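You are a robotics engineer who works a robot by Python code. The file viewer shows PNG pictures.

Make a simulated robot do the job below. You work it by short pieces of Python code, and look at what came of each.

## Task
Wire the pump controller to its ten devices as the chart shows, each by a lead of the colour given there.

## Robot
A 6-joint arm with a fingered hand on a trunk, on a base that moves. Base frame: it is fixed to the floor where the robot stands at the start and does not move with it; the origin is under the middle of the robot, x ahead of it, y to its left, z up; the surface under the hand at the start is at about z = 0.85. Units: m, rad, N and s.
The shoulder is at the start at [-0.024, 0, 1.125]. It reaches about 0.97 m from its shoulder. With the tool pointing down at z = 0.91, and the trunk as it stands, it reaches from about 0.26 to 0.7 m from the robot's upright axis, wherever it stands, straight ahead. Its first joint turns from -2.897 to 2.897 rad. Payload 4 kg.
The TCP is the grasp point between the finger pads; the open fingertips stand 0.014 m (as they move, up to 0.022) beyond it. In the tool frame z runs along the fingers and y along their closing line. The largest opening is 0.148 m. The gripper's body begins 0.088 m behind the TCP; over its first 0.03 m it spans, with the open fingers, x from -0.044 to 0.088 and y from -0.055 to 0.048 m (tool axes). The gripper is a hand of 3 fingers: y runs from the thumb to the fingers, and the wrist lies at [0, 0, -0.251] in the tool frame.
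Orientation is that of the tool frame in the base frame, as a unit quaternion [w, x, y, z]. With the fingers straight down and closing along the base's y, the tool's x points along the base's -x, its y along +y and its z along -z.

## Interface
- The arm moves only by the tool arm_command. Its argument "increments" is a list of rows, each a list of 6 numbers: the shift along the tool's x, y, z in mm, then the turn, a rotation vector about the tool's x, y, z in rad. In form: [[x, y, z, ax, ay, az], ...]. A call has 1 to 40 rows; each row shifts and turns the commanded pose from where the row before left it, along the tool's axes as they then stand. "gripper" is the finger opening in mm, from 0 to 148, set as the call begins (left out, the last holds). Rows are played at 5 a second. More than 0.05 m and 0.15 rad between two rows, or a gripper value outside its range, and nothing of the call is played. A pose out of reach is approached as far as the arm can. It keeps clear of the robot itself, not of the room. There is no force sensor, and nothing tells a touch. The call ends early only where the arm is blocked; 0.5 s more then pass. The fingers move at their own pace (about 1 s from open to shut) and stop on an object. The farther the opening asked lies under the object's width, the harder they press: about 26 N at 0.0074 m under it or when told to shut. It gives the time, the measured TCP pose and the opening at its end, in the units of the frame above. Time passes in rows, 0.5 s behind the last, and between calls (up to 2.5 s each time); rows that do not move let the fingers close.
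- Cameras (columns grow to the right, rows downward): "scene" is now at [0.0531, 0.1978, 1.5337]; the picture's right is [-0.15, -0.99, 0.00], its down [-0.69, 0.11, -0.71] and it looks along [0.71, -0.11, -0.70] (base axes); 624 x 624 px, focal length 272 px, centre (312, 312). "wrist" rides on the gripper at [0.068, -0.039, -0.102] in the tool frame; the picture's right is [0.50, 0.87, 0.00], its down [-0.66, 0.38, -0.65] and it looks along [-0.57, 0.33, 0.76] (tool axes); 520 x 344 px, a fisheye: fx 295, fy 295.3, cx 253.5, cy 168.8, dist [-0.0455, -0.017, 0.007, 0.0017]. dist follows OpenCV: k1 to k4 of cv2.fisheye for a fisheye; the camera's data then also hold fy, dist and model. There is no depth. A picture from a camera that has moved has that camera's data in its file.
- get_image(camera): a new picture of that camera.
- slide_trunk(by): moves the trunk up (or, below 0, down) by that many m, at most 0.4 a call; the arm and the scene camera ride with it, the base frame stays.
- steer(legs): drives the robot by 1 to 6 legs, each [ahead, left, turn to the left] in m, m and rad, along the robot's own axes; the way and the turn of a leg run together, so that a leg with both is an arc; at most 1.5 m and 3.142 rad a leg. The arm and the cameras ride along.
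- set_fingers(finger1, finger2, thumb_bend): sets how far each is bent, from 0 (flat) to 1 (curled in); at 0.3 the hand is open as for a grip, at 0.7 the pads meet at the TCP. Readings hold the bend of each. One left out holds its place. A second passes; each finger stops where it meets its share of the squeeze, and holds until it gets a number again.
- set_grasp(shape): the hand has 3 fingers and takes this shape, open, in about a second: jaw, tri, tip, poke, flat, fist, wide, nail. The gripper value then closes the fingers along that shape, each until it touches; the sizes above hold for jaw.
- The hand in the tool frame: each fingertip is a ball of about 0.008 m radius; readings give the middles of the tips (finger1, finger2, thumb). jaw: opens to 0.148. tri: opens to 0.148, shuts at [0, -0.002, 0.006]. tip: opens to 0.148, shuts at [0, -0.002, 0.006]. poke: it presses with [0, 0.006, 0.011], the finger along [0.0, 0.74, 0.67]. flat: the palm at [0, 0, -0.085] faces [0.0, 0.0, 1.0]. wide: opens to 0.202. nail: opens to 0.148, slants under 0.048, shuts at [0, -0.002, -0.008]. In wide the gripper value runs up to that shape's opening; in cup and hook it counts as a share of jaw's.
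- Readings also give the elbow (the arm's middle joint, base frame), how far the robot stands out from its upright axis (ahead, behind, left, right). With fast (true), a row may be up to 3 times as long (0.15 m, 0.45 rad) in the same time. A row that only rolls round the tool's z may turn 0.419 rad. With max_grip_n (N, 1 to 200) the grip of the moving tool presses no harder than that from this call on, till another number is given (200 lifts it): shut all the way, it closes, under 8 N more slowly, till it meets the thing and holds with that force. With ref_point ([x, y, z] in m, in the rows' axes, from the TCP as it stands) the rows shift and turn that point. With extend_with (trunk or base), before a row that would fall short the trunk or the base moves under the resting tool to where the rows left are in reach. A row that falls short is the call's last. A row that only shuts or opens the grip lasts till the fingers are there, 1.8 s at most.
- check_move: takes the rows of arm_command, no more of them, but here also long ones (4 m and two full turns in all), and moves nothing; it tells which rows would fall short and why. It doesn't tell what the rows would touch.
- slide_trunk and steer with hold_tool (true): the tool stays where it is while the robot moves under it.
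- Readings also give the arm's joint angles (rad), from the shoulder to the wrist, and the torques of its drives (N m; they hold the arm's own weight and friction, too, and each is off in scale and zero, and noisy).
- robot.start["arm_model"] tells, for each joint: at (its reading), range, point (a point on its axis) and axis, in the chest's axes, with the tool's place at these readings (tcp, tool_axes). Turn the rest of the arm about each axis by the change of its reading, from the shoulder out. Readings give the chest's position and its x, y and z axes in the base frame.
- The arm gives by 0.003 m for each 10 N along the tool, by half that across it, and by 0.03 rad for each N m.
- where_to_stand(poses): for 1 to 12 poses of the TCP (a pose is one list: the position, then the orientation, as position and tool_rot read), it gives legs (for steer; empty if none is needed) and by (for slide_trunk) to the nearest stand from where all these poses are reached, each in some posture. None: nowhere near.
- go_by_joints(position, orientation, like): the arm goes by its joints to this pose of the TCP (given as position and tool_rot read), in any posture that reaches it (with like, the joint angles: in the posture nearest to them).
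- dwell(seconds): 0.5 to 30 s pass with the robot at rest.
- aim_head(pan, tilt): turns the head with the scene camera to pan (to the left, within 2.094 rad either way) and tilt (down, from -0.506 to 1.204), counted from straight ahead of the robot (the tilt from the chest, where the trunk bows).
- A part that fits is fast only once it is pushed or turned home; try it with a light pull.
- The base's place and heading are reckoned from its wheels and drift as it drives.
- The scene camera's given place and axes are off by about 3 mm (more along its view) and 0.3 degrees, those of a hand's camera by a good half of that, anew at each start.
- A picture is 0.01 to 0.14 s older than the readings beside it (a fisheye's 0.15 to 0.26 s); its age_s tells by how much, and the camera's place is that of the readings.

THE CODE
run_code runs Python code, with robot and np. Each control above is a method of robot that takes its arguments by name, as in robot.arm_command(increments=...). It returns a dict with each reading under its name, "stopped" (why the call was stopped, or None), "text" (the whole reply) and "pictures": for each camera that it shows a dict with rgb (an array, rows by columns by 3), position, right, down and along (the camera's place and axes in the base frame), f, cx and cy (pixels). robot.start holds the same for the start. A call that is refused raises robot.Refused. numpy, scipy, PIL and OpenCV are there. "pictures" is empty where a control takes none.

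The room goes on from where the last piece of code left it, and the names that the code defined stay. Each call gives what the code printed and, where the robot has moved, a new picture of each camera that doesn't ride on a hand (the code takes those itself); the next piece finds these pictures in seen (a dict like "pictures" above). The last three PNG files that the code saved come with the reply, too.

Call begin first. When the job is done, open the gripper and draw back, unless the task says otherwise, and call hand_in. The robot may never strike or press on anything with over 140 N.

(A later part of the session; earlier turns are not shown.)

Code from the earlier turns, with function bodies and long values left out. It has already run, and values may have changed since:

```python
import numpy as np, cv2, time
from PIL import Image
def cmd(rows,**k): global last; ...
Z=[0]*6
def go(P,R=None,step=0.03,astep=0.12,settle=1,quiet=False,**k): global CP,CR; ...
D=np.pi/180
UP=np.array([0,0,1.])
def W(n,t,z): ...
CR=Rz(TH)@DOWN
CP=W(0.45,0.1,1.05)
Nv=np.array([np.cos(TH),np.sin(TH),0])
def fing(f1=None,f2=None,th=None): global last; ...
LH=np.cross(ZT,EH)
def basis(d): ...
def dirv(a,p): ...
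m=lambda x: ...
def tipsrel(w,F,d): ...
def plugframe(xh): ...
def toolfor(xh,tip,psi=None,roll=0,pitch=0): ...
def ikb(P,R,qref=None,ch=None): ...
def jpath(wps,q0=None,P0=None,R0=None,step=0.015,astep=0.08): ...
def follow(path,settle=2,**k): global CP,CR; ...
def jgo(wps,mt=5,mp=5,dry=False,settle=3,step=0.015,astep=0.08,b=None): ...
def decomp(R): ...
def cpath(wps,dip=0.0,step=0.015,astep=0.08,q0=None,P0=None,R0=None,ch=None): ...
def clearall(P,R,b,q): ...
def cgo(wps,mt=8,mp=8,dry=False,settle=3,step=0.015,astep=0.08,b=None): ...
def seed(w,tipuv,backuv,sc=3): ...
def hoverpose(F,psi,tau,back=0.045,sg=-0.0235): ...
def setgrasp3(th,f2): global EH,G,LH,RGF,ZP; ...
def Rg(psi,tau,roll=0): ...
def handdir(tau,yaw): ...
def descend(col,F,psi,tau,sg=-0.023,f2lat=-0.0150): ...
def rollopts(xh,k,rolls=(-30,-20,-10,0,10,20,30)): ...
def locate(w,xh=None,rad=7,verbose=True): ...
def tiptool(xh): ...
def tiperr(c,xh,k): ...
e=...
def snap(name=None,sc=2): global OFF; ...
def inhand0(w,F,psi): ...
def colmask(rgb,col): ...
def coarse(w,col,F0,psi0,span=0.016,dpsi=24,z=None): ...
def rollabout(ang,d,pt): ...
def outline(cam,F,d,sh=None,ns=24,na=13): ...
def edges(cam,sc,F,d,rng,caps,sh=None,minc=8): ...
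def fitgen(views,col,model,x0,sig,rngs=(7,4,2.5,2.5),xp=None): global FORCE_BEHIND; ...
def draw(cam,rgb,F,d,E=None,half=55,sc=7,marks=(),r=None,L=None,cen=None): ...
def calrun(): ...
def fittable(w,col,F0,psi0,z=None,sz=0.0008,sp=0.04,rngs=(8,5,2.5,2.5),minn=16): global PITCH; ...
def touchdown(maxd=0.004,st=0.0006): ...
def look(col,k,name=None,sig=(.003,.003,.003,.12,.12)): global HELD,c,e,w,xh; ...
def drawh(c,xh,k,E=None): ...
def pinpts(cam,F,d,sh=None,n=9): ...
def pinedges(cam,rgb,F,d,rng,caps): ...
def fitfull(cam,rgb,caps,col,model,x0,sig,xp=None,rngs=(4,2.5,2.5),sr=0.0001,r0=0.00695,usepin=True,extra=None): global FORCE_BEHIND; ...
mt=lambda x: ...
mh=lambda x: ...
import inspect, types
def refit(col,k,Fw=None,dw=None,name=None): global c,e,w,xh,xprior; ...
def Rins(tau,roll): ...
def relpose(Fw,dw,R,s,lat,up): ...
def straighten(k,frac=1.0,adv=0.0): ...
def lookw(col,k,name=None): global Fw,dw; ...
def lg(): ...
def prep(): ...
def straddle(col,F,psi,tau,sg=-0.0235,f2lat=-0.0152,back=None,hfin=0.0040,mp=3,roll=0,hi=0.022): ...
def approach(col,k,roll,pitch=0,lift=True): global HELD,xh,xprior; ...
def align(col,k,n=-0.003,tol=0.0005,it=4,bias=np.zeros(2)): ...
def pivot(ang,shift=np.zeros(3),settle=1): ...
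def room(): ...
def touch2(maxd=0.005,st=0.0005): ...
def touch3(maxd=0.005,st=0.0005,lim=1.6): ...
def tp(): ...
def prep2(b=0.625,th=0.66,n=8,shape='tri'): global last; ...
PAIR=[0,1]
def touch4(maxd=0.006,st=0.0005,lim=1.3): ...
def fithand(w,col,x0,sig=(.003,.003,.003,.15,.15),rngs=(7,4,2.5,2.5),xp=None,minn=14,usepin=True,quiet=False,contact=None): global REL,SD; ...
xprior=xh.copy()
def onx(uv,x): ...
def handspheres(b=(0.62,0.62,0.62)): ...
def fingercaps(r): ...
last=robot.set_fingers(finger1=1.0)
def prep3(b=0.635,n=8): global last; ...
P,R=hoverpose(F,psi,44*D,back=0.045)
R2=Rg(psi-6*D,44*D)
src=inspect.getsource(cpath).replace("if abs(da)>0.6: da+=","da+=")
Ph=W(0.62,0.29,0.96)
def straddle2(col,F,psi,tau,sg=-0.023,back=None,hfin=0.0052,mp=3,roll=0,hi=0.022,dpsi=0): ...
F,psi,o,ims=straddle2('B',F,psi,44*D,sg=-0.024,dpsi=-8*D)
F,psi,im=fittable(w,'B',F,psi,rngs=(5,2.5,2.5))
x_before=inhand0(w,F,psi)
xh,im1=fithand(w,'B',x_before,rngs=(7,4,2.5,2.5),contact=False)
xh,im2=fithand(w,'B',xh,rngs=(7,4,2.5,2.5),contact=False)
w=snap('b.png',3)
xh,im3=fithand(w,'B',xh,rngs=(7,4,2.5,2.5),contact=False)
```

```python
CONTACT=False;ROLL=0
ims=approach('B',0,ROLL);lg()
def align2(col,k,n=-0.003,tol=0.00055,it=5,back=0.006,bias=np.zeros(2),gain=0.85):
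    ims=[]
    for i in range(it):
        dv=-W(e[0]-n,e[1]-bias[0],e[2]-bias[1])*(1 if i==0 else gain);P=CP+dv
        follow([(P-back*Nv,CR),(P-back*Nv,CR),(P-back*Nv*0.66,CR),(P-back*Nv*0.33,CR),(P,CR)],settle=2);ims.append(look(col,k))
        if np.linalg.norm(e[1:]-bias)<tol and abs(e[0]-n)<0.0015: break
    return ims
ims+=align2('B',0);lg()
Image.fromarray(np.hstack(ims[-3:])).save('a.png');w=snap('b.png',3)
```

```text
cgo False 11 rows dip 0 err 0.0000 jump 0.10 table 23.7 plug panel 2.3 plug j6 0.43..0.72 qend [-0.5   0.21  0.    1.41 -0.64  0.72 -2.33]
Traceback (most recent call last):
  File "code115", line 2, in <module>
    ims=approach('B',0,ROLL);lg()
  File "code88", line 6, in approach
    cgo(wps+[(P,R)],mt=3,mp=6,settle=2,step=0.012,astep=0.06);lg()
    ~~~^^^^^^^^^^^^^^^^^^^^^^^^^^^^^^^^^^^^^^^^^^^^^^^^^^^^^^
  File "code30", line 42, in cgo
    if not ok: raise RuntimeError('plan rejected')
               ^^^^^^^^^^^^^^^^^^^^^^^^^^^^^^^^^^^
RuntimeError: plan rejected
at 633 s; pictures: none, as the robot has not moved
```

```python
go(CP-0.03*Nv+0.01*UP,step=0.01,settle=0,quiet=True)
ims=approach('B',0,ROLL);lg()
def align2(col,k,n=-0.003,tol=0.00055,it=5,back=0.006,bias=np.zeros(2),gain=0.85):
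    ims=[]
    for i in range(it):
        dv=-W(e[0]-n,e[1]-bias[0],e[2]-bias[1])*(1 if i==0 else gain);P=CP+dv
        follow([(P-back*Nv,CR),(P-back*Nv,CR),(P-back*Nv*0.66,CR),(P-back*Nv*0.33,CR),(P,CR)],settle=2);ims.append(look(col,k))
        if np.linalg.norm(e[1:]-bias)<tol and abs(e[0]-n)<0.0015: break
    return ims
ims+=align2('B',0);lg()
Image.fromarray(np.hstack(ims[-3:])).save('a.png');w=snap('b.png',3)
```

```text
cgo True 11 rows dip 0 err 0.0000 jump 0.09 table 33.7 plug panel 28.0 plug j6 0.42..0.72 qend [-0.5   0.21  0.    1.41 -0.64  0.72 -2.33]
at ntz [0.6771 0.3005 0.9505] err [-1.3 -0.4  1.7] [-3.4 -1.5 -1.9] j [-0.508, 0.206, 0.0, 1.407, -0.654, 0.731, -2.321]
   637.1 [0.66, 0.66, 1.0] [[11.3, 9.2, 6.9], [-13.4, 6.7, 7.5], [0.1, 28.4, -40.3]] [-2.02, -17.61, 0.38, -8.2, -0.33, -0.53, -0.02]
hand tip [ -0.6 -13.4  30.7] tau 40.5 yaw 0.1 r 6.92 n [22, 13, 9, 5, 9] sd 0.5 maxres 0.05 rel [[-23.3, -11.9, 3.5], [-21.0, 12.8, 4.6], [-68.5, -0.8, 26.9]]
holes [0] shift [ 1.2 -0.3  0.6] res 0.03
tip-socket (n,t,z) mm [-28.5   0.1   2.4] axis yaw -0.2 pitch 1.4
   tq [-2.02, -17.61, 0.38, -8.2, -0.33, -0.53, -0.02] tool-cmd [-0.3  0.6  1.4]
hand tip [ -0.9 -13.5  31.2] tau 39.2 yaw 0.6 r 6.96 n [19, 13, 9, 4] sd 0.6 maxres 0.18 rel [[-23.5, -12.5, 4.5], [-21.4, 12.2, 5.6], [-68.3, -1.8, 28.9]]
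holes [0] shift [ 0.7 -0.4  0.2] res 0.02
tip-socket (n,t,z) mm [-13.9   0.9  -0.7] axis yaw -0.2 pitch 1.5
   tq [-2.47, -19.13, 0.09, -8.02, -0.37, -0.59, 0.03] tool-cmd [-1.7  1.1  0.8]
   638.2 [0.66, 0.66, 1.0] [[11.3, 9.2, 6.9], [-13.4, 6.7, 7.5], [0.1, 28.4, -40.3]] [-2.47, -19.13, 0.09, -8.02, -0.37, -0.59, 0.03]
at ntz [0.7046 0.301  0.948 ] err [-1.   1.4  0.1] [-1.3 -6.7  3.9] j [-0.471, 0.279, 0.0, 1.279, -0.562, 0.763, -2.436]
hand tip [ -1.  -13.1  31.3] tau 40.2 yaw 0.2 r 6.92 n [20, 13, 9, 4] sd 0.6 maxres 0.14 rel [[-23.4, -12.4, 4.2], [-21.2, 12.3, 5.3], [-68.6, -1.4, 27.8]]
holes [0, 1] shift [ 0.9 -0.9  0.4] res 2.08
tip-socket (n,t,z) mm [-1.5 -1.6  0.2] axis yaw 0.1 pitch 0.5
   tq [-2.53, -19.7, 0.37, -7.99, -0.32, -0.61, 0.03] tool-cmd [ 0.  -0.6  1.3]
at ntz [0.7018 0.3022 0.9482] err [-2.3  1.   0.4] [-6.5 -0.1  3.9] j [-0.478, 0.284, 0.0, 1.269, -0.56, 0.78, -2.44]
hand tip [ -1.  -13.1  31.2] tau 40.3 yaw -0.1 r 6.94 n [20, 13, 9, 3] sd 0.7 maxres 0.21 rel [[-23.5, -12.3, 4.1], [-21.1, 12.4, 5.3], [-68.6, -1.0, 27.7]]
holes [0, 1] shift [ 0.7 -1.1  1.5] res 0.06
tip-socket (n,t,z) mm [-3.6  0.7  0.7] axis yaw 0.5 pitch 0.1
   tq [-2.5, -19.74, 0.55, -8.18, -0.32, -0.66, 0.05] tool-cmd [-0.7  0.3  2.1]
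at ntz [0.7039 0.3002 0.9483] err [-0.6 -0.1  1.1] [-4.3  1.4  1.8] j [-0.475, 0.284, 0.0, 1.267, -0.557, 0.778, -2.443]
hand tip [ -1.  -13.3  31.4] tau 39.2 yaw 0.7 r 6.95 n [19, 13, 9, 5, 2] sd 0.5 maxres 2.22 rel [[-23.5, -12.7, 4.8], [-21.5, 12.0, 5.9], [-68.3, -2.1, 29.2]]
holes [0, 1] shift [-0.  -0.8  1.1] res 0.09
tip-socket (n,t,z) mm [-2.8 -0.3  0.5] axis yaw -0.4 pitch 1.1
   tq [-2.47, -19.83, 0.1, -7.79, -0.33, -0.65, 0.06] tool-cmd [-0.6 -0.   2.6]
at ntz [0.7017 0.3005 0.9463] err [-2.5 -0.5 -0.5] [-6.3  3.1  2.5] j [-0.475, 0.284, 0.0, 1.272, -0.56, 0.775, -2.438]
hand tip [ -1.  -13.1  31.3] tau 40.1 yaw 0.1 r 6.94 n [20, 13, 9, 4] sd 0.6 maxres 0.16 rel [[-23.5, -12.4, 4.3], [-21.2, 12.3, 5.4], [-68.6, -1.3, 28.0]]
holes [0, 1] shift [ 0.7 -0.7  1.2] res 0.07
tip-socket (n,t,z) mm [-3.2 -0.1 -1.2] axis yaw 0.3 pitch 0.1
   tq [-2.29, -19.63, 0.46, -7.79, -0.34, -0.6, -0.02] tool-cmd [-0.6 -0.2  1.4]
at ntz [0.7034 0.3004 0.9496] err [-1.  -0.3  1.9] [-6.3  3.1  2.5] j [-0.475, 0.283, 0.0, 1.269, -0.557, 0.78, -2.442]
hand tip [ -1.  -13.2  31.2] tau 39.9 yaw 0.2 r 6.93 n [21, 13, 9, 4, 3] sd 0.6 maxres 1.98 rel [[-23.4, -12.4, 4.2], [-21.2, 12.3, 5.4], [-68.5, -1.3, 28.1]]
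holes [0, 1] shift [ 0.5 -0.5  1.7] res 0.13
tip-socket (n,t,z) mm [-3.2 -0.6  1.3] axis yaw 0.2 pitch 0.4
   tq [-2.36, -20.02, 0.25, -7.86, -0.33, -0.59, 0.05] tool-cmd [-0.8 -0.7  2.7]
   646.2 [0.66, 0.66, 1.0] [[11.3, 9.2, 6.9], [-13.4, 6.7, 7.5], [0.1, 28.4, -40.3]] [-2.36, -20.02, 0.25, -7.86, -0.33, -0.59, 0.05]
at 646 s; pictures: scene, a.png, b.png
```

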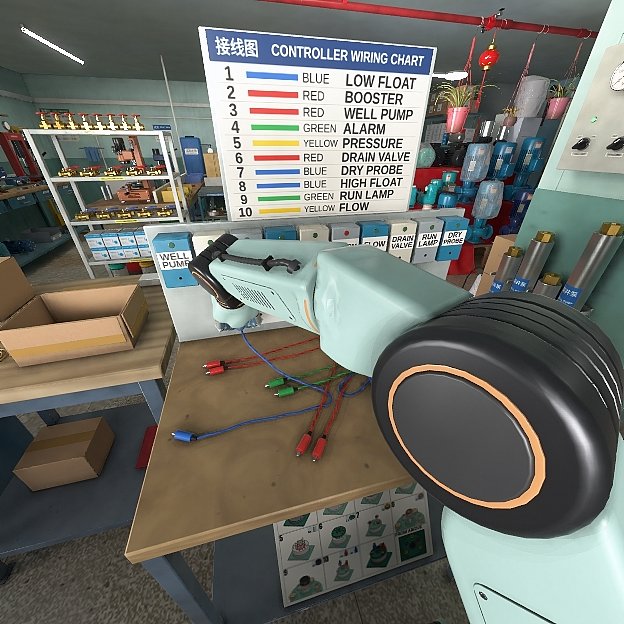

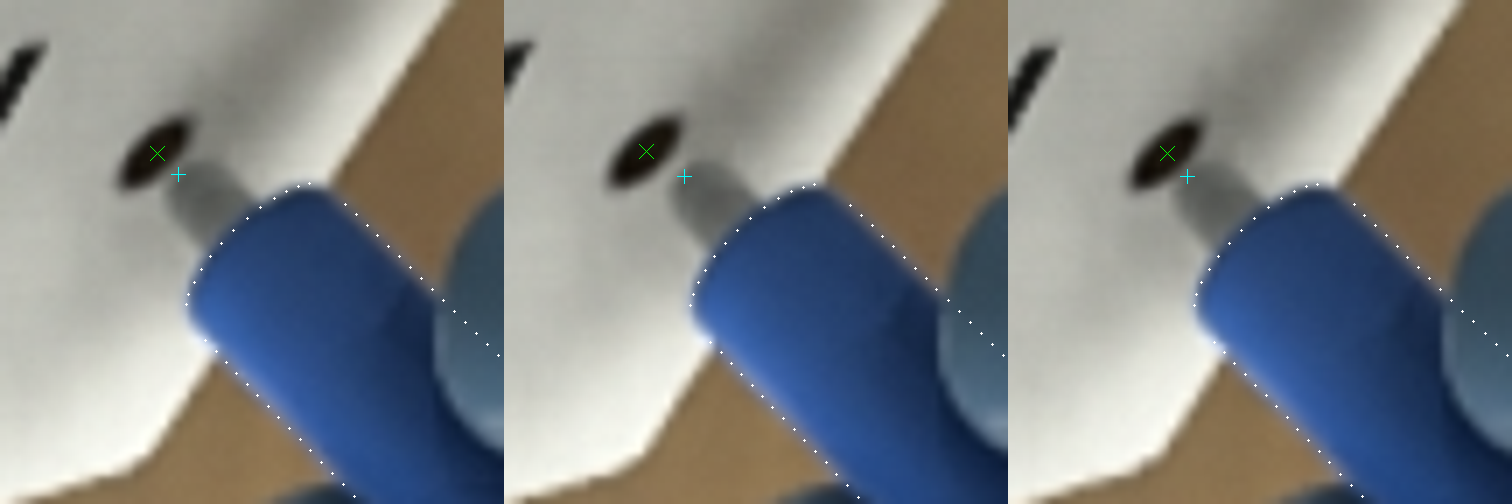

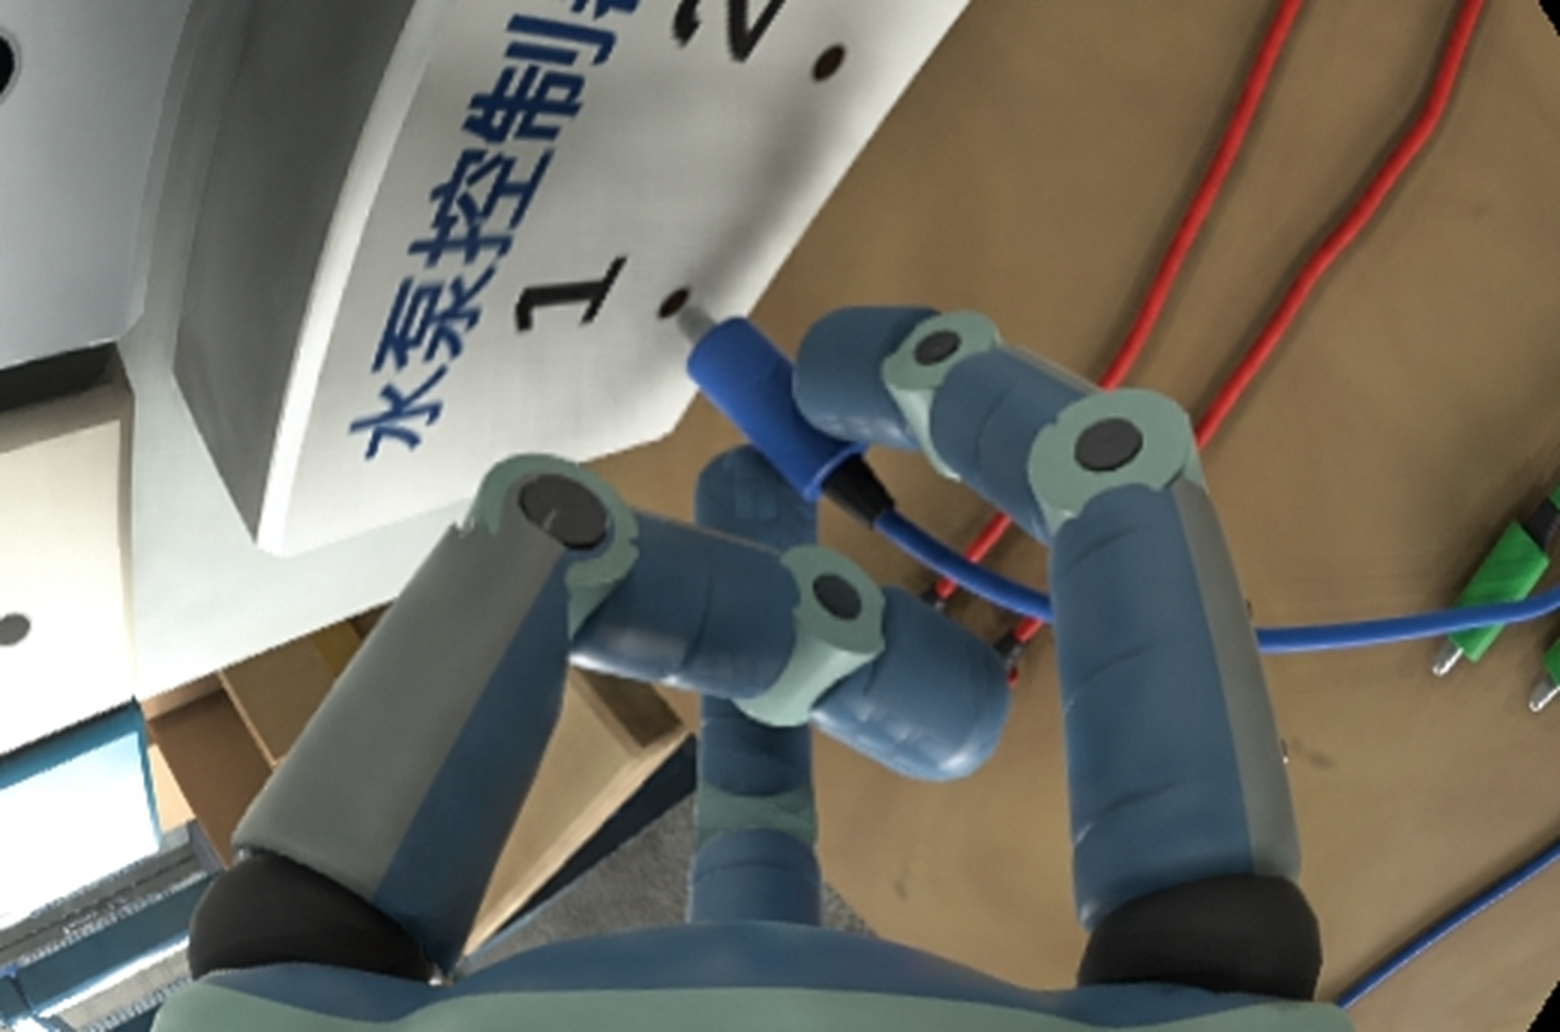

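```python
def push(col,k,steps,st=0.0012,maxshift=0.0012,name='b.png'):
    global xprior
    ims=[];x0=xh.copy();xprior=xh.copy()
    for i in range(steps):
        go(CP+st*Nv,step=0.0006,settle=1,quiet=True);ims.append(look(col,k))
        d0=handdir(x0[3],x0[4]);pin0=x0[:3]-0.023*d0;pin1=xh[:3]-0.023*handdir(xh[3],xh[4]);v=pin1-pin0;Pf=plugframe(x0)
        print('   in-hand shift (along,left,up)',np.round(Pf.T@v*1000,1),'dtau %.1f dyaw %.1f'%((xh[3]-x0[3])/D,(xh[4]-x0[4])/D),np.round(np.array(last['fingertips'])[:2]*1000,1).tolist())
        if -(v@d0)>maxshift or abs(xh[3]-x0[3])>6*D or e[0]>0.0088: break
    Image.fromarray(np.hstack(ims[-3:])).save('a.png');Image.fromarray(w['rgb']).resize((1560,1032),Image.LANCZOS).save(name)
go(CP+W(0.002,0.0001,-0.0008),step=0.001,settle=1,quiet=True);look('B',0)
push('B',0,5)
```

```text
hand tip [ -0.9 -13.2  31.2] tau 40.1 yaw 0.2 r 6.93 n [21, 13, 9, 4] sd 0.6 maxres 0.14 rel [[-23.4, -12.3, 4.1], [-21.2, 12.4, 5.3], [-68.6, -1.3, 27.9]]
holes [1] shift [ 1.1 -0.6  0.3] res 0.02
tip-socket (n,t,z) mm [-0.6 -1.1 -0.7] axis yaw 0.2 pitch 0.2
   tq [-2.55, -19.61, 0.24, -7.81, -0.3, -0.65, 0.03] tool-cmd [-0.1 -1.2  1.5]
hand tip [ -0.7 -13.8  30.2] tau 38.7 yaw 0.3 r 6.89 n [22, 13, 9, 4] sd 0.5 maxres 0.17 rel [[-23.1, -12.2, 3.9], [-20.9, 12.5, 5.0], [-67.7, -1.2, 28.7]]
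holes [1] shift [ 0.8 -1.3  0.2] res 0.03
tip-socket (n,t,z) mm [ 0.4 -0.5  0. ] axis yaw 0.2 pitch 1.7
   tq [-2.11, -19.56, 0.38, -8.2, -0.3, -0.6, 0.02] tool-cmd [-0.2 -0.4  1.1]
   in-hand shift (along,left,up) [-0.2 -0.1  0.3] dtau -1.4 dyaw 0.1 [[11.3, 9.2, 6.9], [-13.4, 6.7, 7.5]]
hand tip [ -1.  -13.6  30.4] tau 37.9 yaw 0.3 r 6.92 n [20, 13, 9, 5] sd 0.5 maxres 0.11 rel [[-23.0, -12.5, 4.5], [-22.9, 11.9, 5.8], [-67.2, -1.5, 30.0]]
holes [1] shift [ 0.6 -0.6  0.2] res 0.02
tip-socket (n,t,z) mm [ 0.9 -0.4  0.2] axis yaw 0.2 pitch 2.4
   tq [-1.54, -19.59, 0.33, -8.55, -0.35, -0.69, -0.01] tool-cmd [-0.9 -0.7  1.5]
   in-hand shift (along,left,up) [-0.2  0.2 -0.4] dtau -2.2 dyaw 0.1 [[11.3, 9.2, 6.9], [-13.1, 8.2, 6.0]]
hand tip [ -0.4 -12.9  30. ] tau 39.3 yaw 0.6 r 6.88 n [19, 13, 9, 3] sd 0.6 maxres 0.13 rel [[-22.4, -12.0, 3.9], [-21.6, 11.2, 4.4], [-67.2, -1.2, 28.3]]
holes [1] shift [ 0.9 -0.7  0.3] res 0.03
tip-socket (n,t,z) mm [ 1.2 -0.5  0.2] axis yaw -0.1 pitch 1.0
   tq [-2.15, -19.13, 0.19, -8.28, -0.43, -0.88, 0.06] tool-cmd [-1.1 -0.1  1.7]
   in-hand shift (along,left,up) [-0.9 -0.4  0.2] dtau -0.8 dyaw 0.4 [[11.3, 9.2, 6.9], [-11.9, 8.1, 7.2]]
hand tip [ -0.6 -13.   29.2] tau 37.6 yaw 0.0 r 6.90 n [20, 13, 9, 3] sd 0.6 maxres 0.15 rel [[-23.0, -11.8, 3.4], [-20.8, 11.3, 4.6], [-65.9, -0.7, 29.9]]
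holes [1] shift [ 0.4 -1.3  0.1] res 0.03
tip-socket (n,t,z) mm [ 1.7 -0.7  0.8] axis yaw 0.4 pitch 2.6
   tq [-1.75, -18.96, 0.48, -8.88, -0.5, -0.97, 0.08] tool-cmd [-1.2 -0.5  1.7]
   in-hand shift (along,left,up) [-1.4 -0.4 -0.1] dtau -2.5 dyaw -0.2 [[11.2, 10.5, 6.8], [-11.9, 8.1, 7.2]]
at 651 s; pictures: scene, a.png, b.png
```

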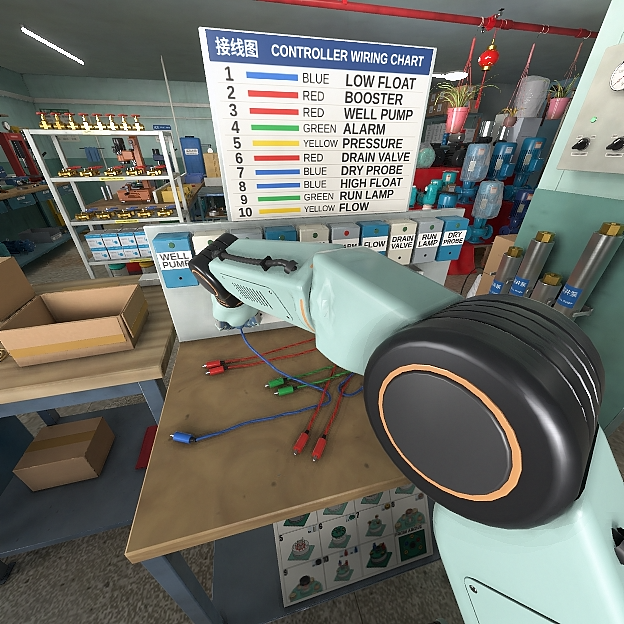

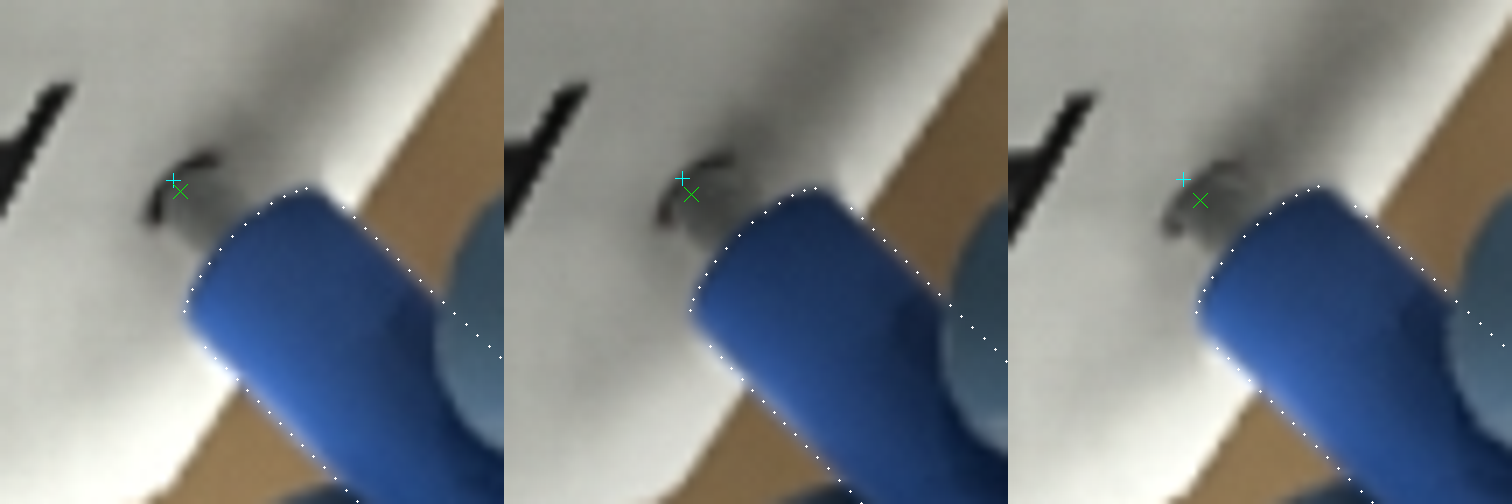

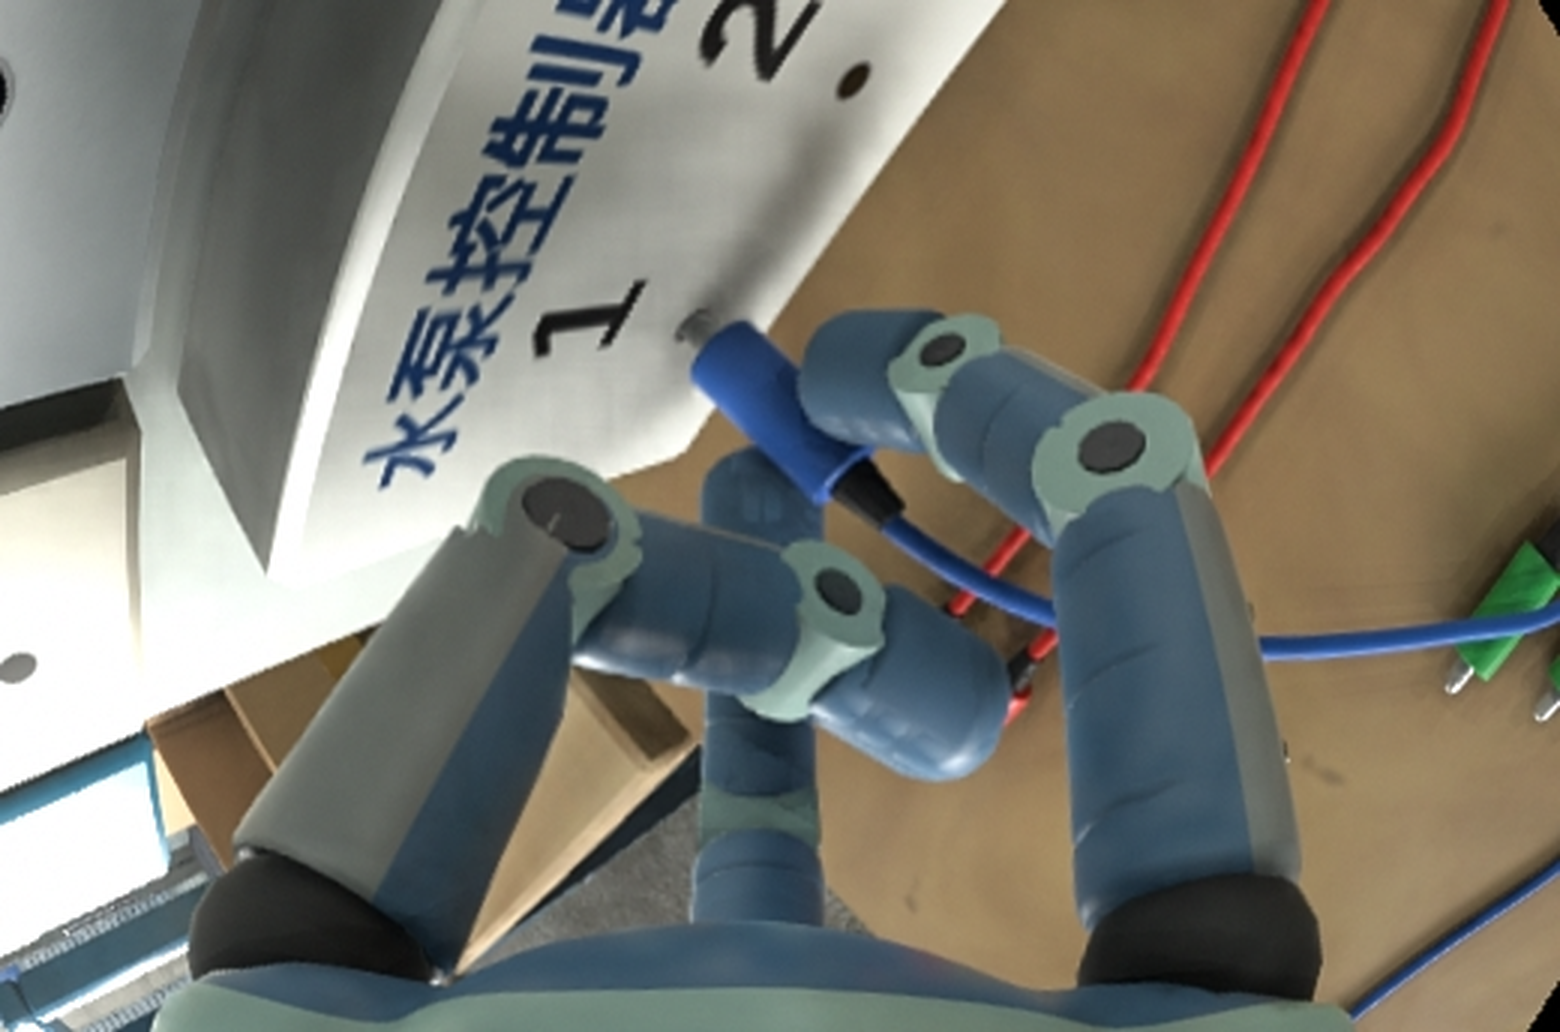

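```python
push('B',0,4,maxshift=0.002)
```

```text
hand tip [ -0.6 -12.2  29.5] tau 38.1 yaw 0.2 r 6.88 n [18, 13, 9, 4] sd 0.5 maxres 0.14 rel [[-22.6, -11.9, 3.9], [-21.0, 10.3, 4.7], [-65.7, -1.0, 29.9]]
holes [1] shift [ 1.5 -1.1  0.3] res 0.03
tip-socket (n,t,z) mm [ 2.7 -0.7  0. ] axis yaw 0.2 pitch 2.1
   tq [-1.53, -19.2, 0.4, -8.89, -0.55, -1.06, 0.0] tool-cmd [-1.1 -0.5  1.7]
   in-hand shift (along,left,up) [-0.4  0.1 -0.4] dtau 0.6 dyaw 0.2 [[11.2, 10.5, 6.8], [-11.0, 8.7, 7.2]]
hand tip [ -0.1 -12.4  28.9] tau 35.8 yaw 1.3 r 6.84 n [19, 13, 9, 5] sd 0.5 maxres 0.17 rel [[-22.5, -13.2, 3.2], [-20.7, 10.2, 5.2], [-64.2, -1.9, 32.2]]
holes [1] shift [ 1.  -0.6  0.3] res 0.02
tip-socket (n,t,z) mm [ 2.8 -0.8  0.7] axis yaw -0.8 pitch 4.4
   tq [-1.62, -19.37, 0.37, -9.16, -0.63, -1.26, 0.01] tool-cmd [-1.8 -0.2  1.6]
   in-hand shift (along,left,up) [-0.7  0.3 -1.1] dtau -1.7 dyaw 1.3 [[12.4, 11.7, 7.5], [-11.0, 8.7, 7.2]]
hand tip [ -0.1 -11.6  28.8] tau 36.8 yaw 0.8 r 6.87 n [21, 13, 9, 5] sd 0.4 maxres 0.12 rel [[-21.9, -13.0, 3.1], [-21.2, 11.4, 5.0], [-64.1, -1.3, 31.3]]
holes [1] shift [ 1.3 -0.6  0.3] res 0.03
tip-socket (n,t,z) mm [ 3.6 -0.7  0.4] axis yaw -0.4 pitch 3.3
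   tq [-1.17, -19.7, 0.37, -9.29, -0.73, -1.42, 0.05] tool-cmd [-1.6 -0.   1.9]
   in-hand shift (along,left,up) [-1.3  0.  -0.9] dtau -0.7 dyaw 0.8 [[12.4, 11.7, 7.5], [-12.0, 9.7, 6.6]]
hand tip [  0.  -11.2  28.3] tau 35.1 yaw 1.5 r 6.85 n [20, 13, 9, 5] sd 0.4 maxres 0.14 rel [[-21.1, -13.2, 3.8], [-20.6, 11.3, 5.7], [-62.5, -1.9, 33.2]]
holes [1] shift [ 1.  -0.2  0.4] res 0.02
tip-socket (n,t,z) mm [ 4.1 -0.7  0.4] axis yaw -1.0 pitch 5.0
   tq [-0.89, -19.58, 0.43, -9.46, -0.77, -1.5, 0.03] tool-cmd [-1.7  0.1  1.7]
   in-hand shift (along,left,up) [-1.9  0.2 -1.7] dtau -2.4 dyaw 1.4 [[12.4, 11.7, 7.5], [-12.0, 9.7, 6.6]]
at 655 s; pictures: scene, a.png, b.png
```

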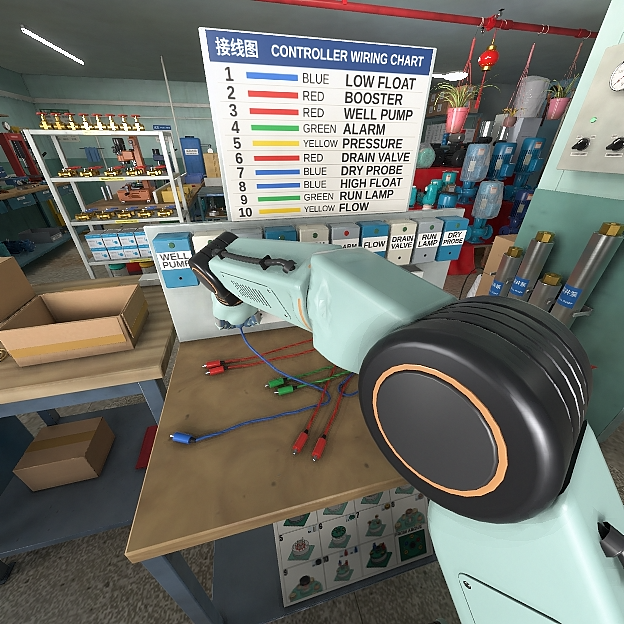

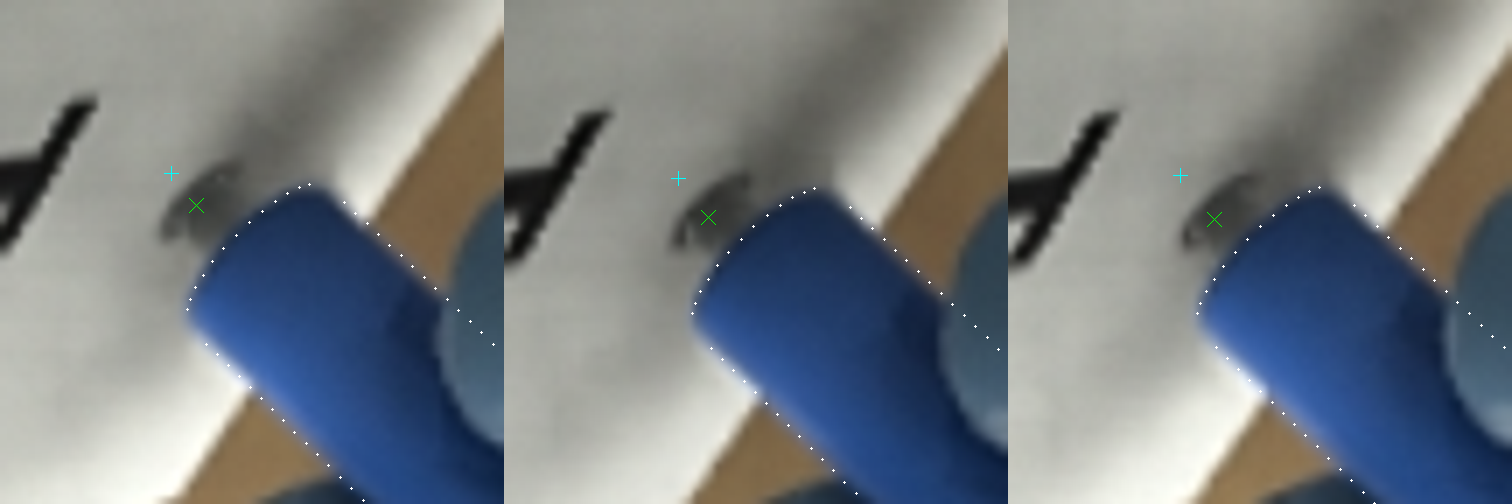

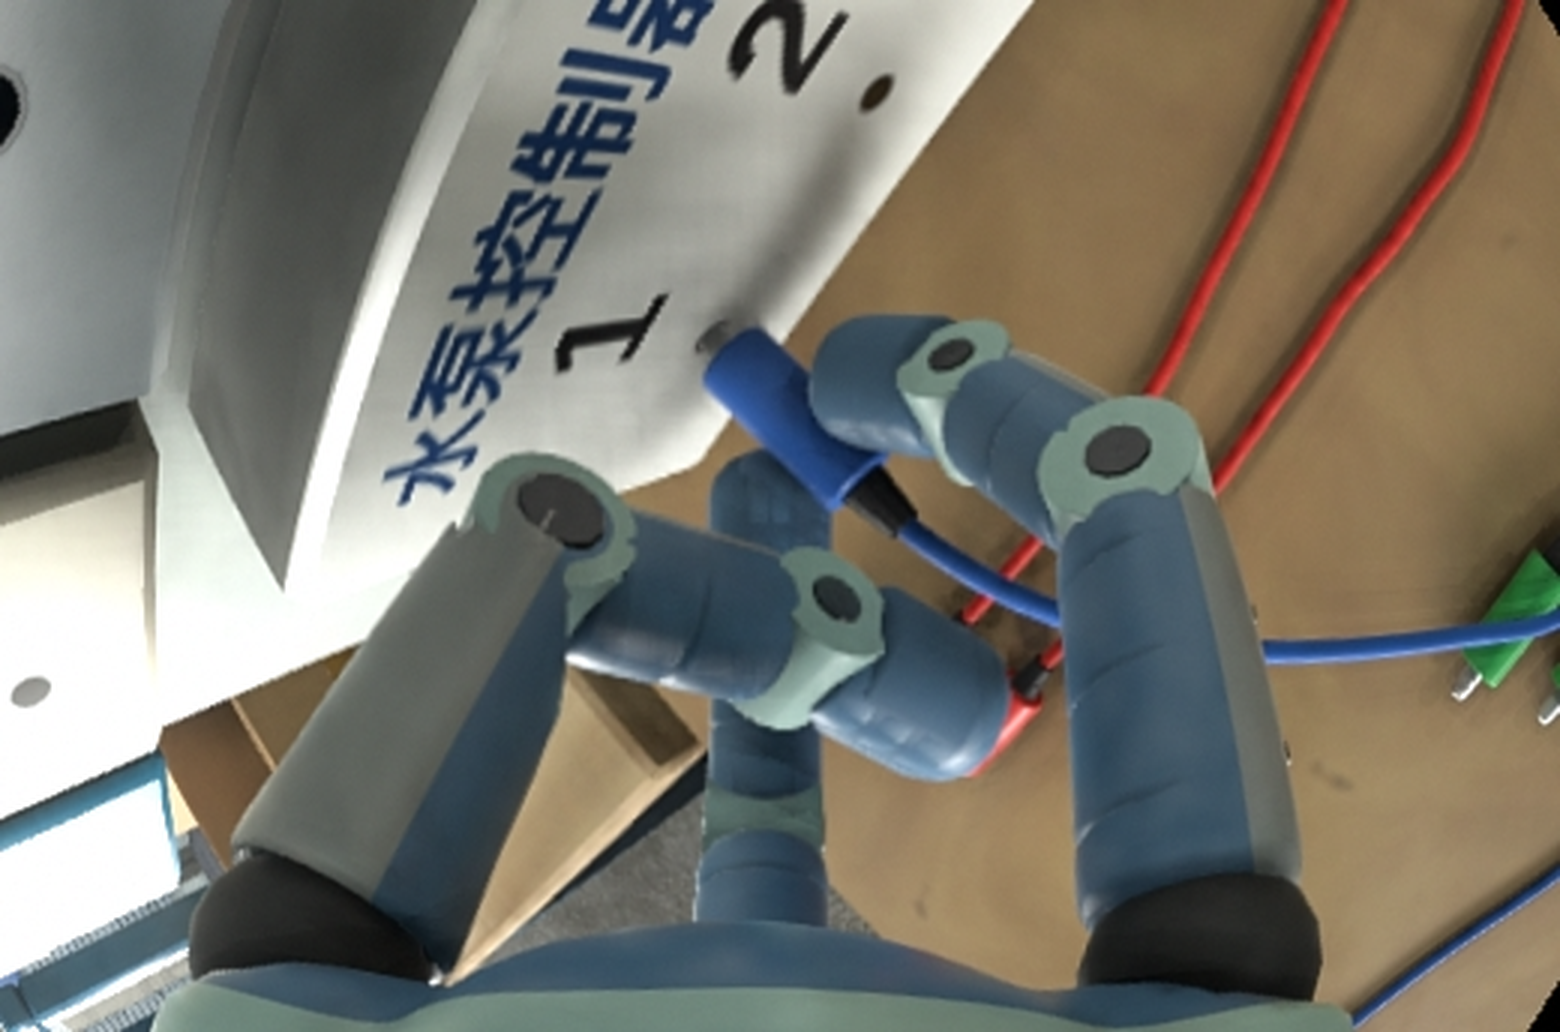

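```python
go(CP+0.0018*UP,step=0.001,settle=1,quiet=True);look('B',0)
push('B',0,4,maxshift=0.0025)
```

```text
hand tip [  0.2 -10.2  29.4] tau 38.1 yaw 1.8 r 6.85 n [20, 13, 9, 4] sd 0.5 maxres 0.16 rel [[-21.1, -13.2, 3.7], [-20.8, 11.2, 5.7], [-64.1, -2.3, 31.0]]
holes [1] shift [ 1.5 -1.1  0.3] res 0.03
tip-socket (n,t,z) mm [ 4.1 -0.8  0.5] axis yaw -1.4 pitch 2.1
   tq [-1.02, -19.41, 0.53, -9.42, -0.78, -1.48, 0.05] tool-cmd [-1.6  0.2  1.5]
hand tip [ 0.4 -9.1 29.5] tau 38.4 yaw 2.6 r 6.85 n [19, 13, 9, 4] sd 0.5 maxres 0.16 rel [[-20.8, -13.6, 4.4], [-20.1, 11.1, 6.3], [-63.3, -3.0, 31.4]]
holes [1] shift [ 1.3 -0.4  0.3] res 0.02
tip-socket (n,t,z) mm [ 4.6 -0.7  0.1] axis yaw -2.3 pitch 1.7
   tq [-0.82, -19.0, 0.31, -9.41, -0.8, -1.62, 0.02] tool-cmd [-1.5  0.5  1.9]
   in-hand shift (along,left,up) [-0.9  0.2 -0.6] dtau 0.3 dyaw 0.7 [[12.6, 12.2, 7.0], [-12.0, 9.7, 6.6]]
hand tip [-0.3 -8.6 28.6] tau 36.8 yaw 0.8 r 6.84 n [20, 13, 9, 5] sd 0.4 maxres 0.1 rel [[-20.5, -13.5, 4.5], [-18.7, 11.4, 6.6], [-61.0, -0.8, 31.3]]
holes [1] shift [ 0.6 -0.7  0.1] res 0.02
tip-socket (n,t,z) mm [ 4.2 -0.8  1. ] axis yaw -0.3 pitch 3.3
   tq [-0.76, -19.1, 0.41, -9.06, -0.82, -1.4, 0.0] tool-cmd [-2.1 -0.2  2.4]
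   in-hand shift (along,left,up) [-1.8 -0.2 -1. ] dtau -1.3 dyaw -1.1 [[12.8, 12.7, 7.0], [-12.0, 9.7, 6.6]]
hand tip [ 0.1 -7.5 27.1] tau 35.3 yaw 0.5 r 6.88 n [20, 13, 9, 4] sd 0.5 maxres 0.18 rel [[-18.2, -12.7, 4.9], [-16.7, 11.9, 6.8], [-58.4, -0.1, 32.6]]
holes [1] shift [ 0.5 -0.7  0.1] res 0.02
tip-socket (n,t,z) mm [ 4.1 -1.   1.2] axis yaw -0.0 pitch 4.9
   tq [-0.76, -19.68, 0.53, -9.1, -0.75, -1.27, -0.01] tool-cmd [-1.7 -0.1  2.2]
   in-hand shift (along,left,up) [-3.5 -0.8 -1.5] dtau -2.9 dyaw -1.4 [[12.6, 12.2, 7.2], [-12.0, 9.7, 6.6]]
at 659 s; pictures: scene, a.png, b.png
```

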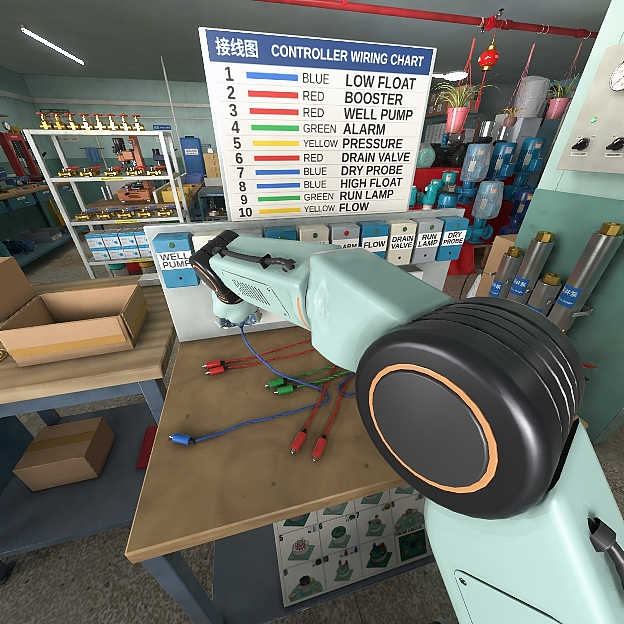

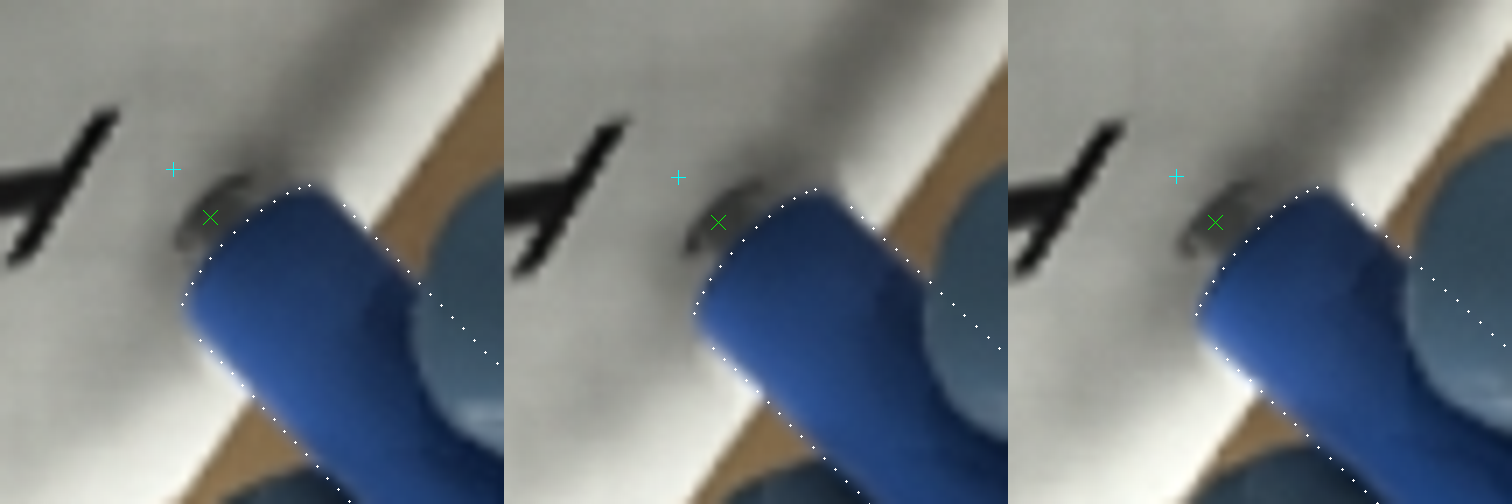

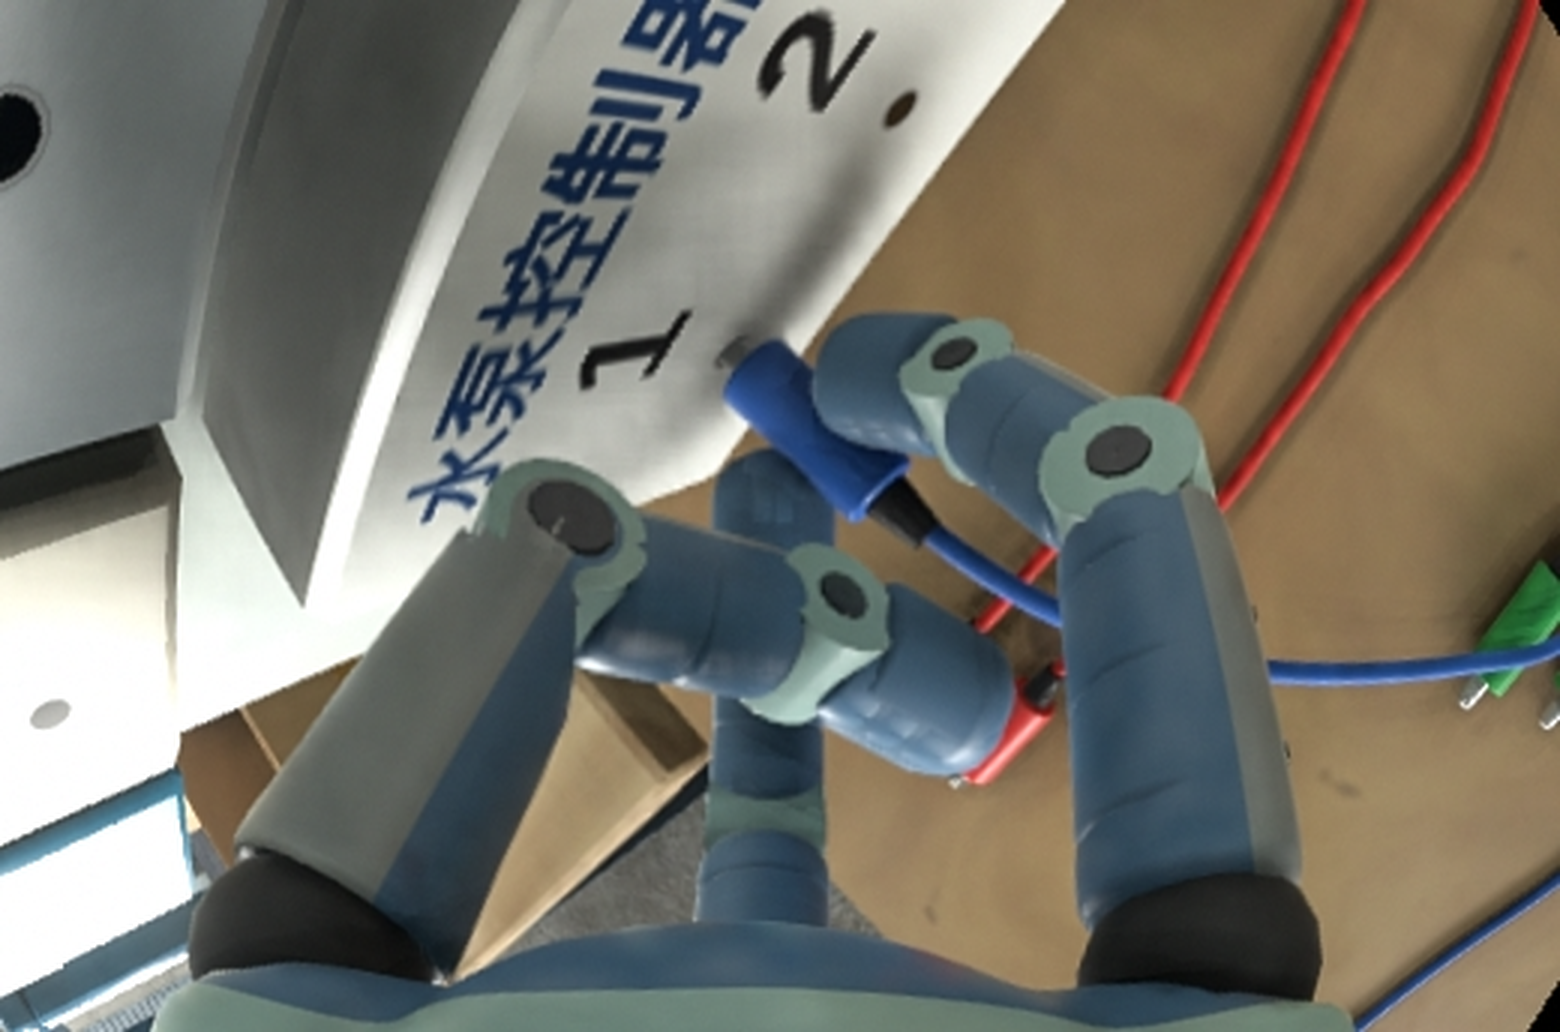

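```python
go(CP-0.003*Nv,step=0.0015,settle=0,quiet=True);look('B',0)
Fw=w['P']+w['R']@xh[:3];dw=w['R']@handdir(xh[3],xh[4])
fing(0.615,0.615,None);cmd([Z,Z]);lg();HELD=None
ims=[lookw('B',0)]
def relpose(Fw,dw,R,s,lat,up,m_=None):
    m_=np.array([0,0.0072,0.006]) if m_ is None else m_;l=-R@LH;l=l-(l@dw)*dw;l/=np.linalg.norm(l);u=np.cross(dw,l)
    return Fw+s*dw+lat*l+up*u-R@m_
R=Rins(48*D,0);off=CP-w['P']
go(relpose(Fw,dw,R,-0.039,0,0.001)+off,R,step=0.004,astep=0.03,settle=2);ims.append(lookw('B',0,'b.png'))
Image.fromarray(np.hstack(ims)).save('a.png')
```

```text
hand tip [-0.6 -7.9 27.3] tau 35.6 yaw -1.2 r 6.89 n [18, 13, 9, 4] sd 0.4 maxres 0.13 rel [[-17.9, -11.3, 5.9], [-16.0, 12.2, 6.7], [-58.9, 1.2, 32.1]]
holes [1] shift [ 1.6 -1.   0.3] res 0.03
tip-socket (n,t,z) mm [ 4.5 -0.8  0.1] axis yaw 1.5 pitch 4.6
   tq [-1.87, -20.36, 0.35, -8.34, -0.51, -0.86, 0.03] tool-cmd [ 1.3 -0.6  1. ]
bend [0.61, 0.61, 1.0] gap 0.0367 tips [[21.2, 12.4, 6.0], [-20.1, 13.1, 5.8], [-0.4, 28.9, -38.6]] 
   662.3 [0.61, 0.61, 1.0] [[21.2, 12.4, 6.0], [-22.2, 11.7, 5.9], [-0.4, 28.9, -38.6]] [-2.46, -19.75, 0.16, -8.04, -0.26, -0.52, 0.03]
hand tip [-0.9 -8.  27. ] tau 36.2 yaw -1.7 r 6.92 n [48, 13, 9, 5] sd 0.4 maxres 0.22 rel [[-20.2, -21.2, 4.9], [-18.4, 22.1, 5.4], [-59.2, 1.5, 31.2]]
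holes [1] shift [ 0.9 -0.9  0.2] res 0.03
tip-socket (n,t,z) mm [ 4.3 -0.6  0.3] axis yaw 2.2 pitch 4.2
   tq [-2.46, -19.75, 0.16, -8.04, -0.26, -0.52, 0.03] tool-cmd [ 1.2 -0.7  0.8]
at [0.6176 0.4332 0.9399] err mm [-1.2  1.4 -0.3] rot mrad [-2.5  3.1  6.4] j [-0.501, 0.209, 0.0, 1.482, -0.843, 0.599, -2.15]
hand tip [ -0.3 -26.7  40.3] tau 46.1 yaw -3.2 r 6.81 n [48, 13, 9, 6] sd 1.2 maxres 0.1 rel [[-43.6, -18.6, -4.4], [-40.8, 24.7, -3.8], [-85.9, 5.4, 14.7]]
no holes
tip-socket (n,t,z) mm [ 2.5  0.2 -0.8] axis yaw 3.6 pitch 1.6
   tq [-1.69, -17.7, 0.35, -8.2, -0.27, -0.37, -0.04] tool-cmd [-0.6  1.3  0.2]
at 664 s; pictures: scene, b.png, a.png
```

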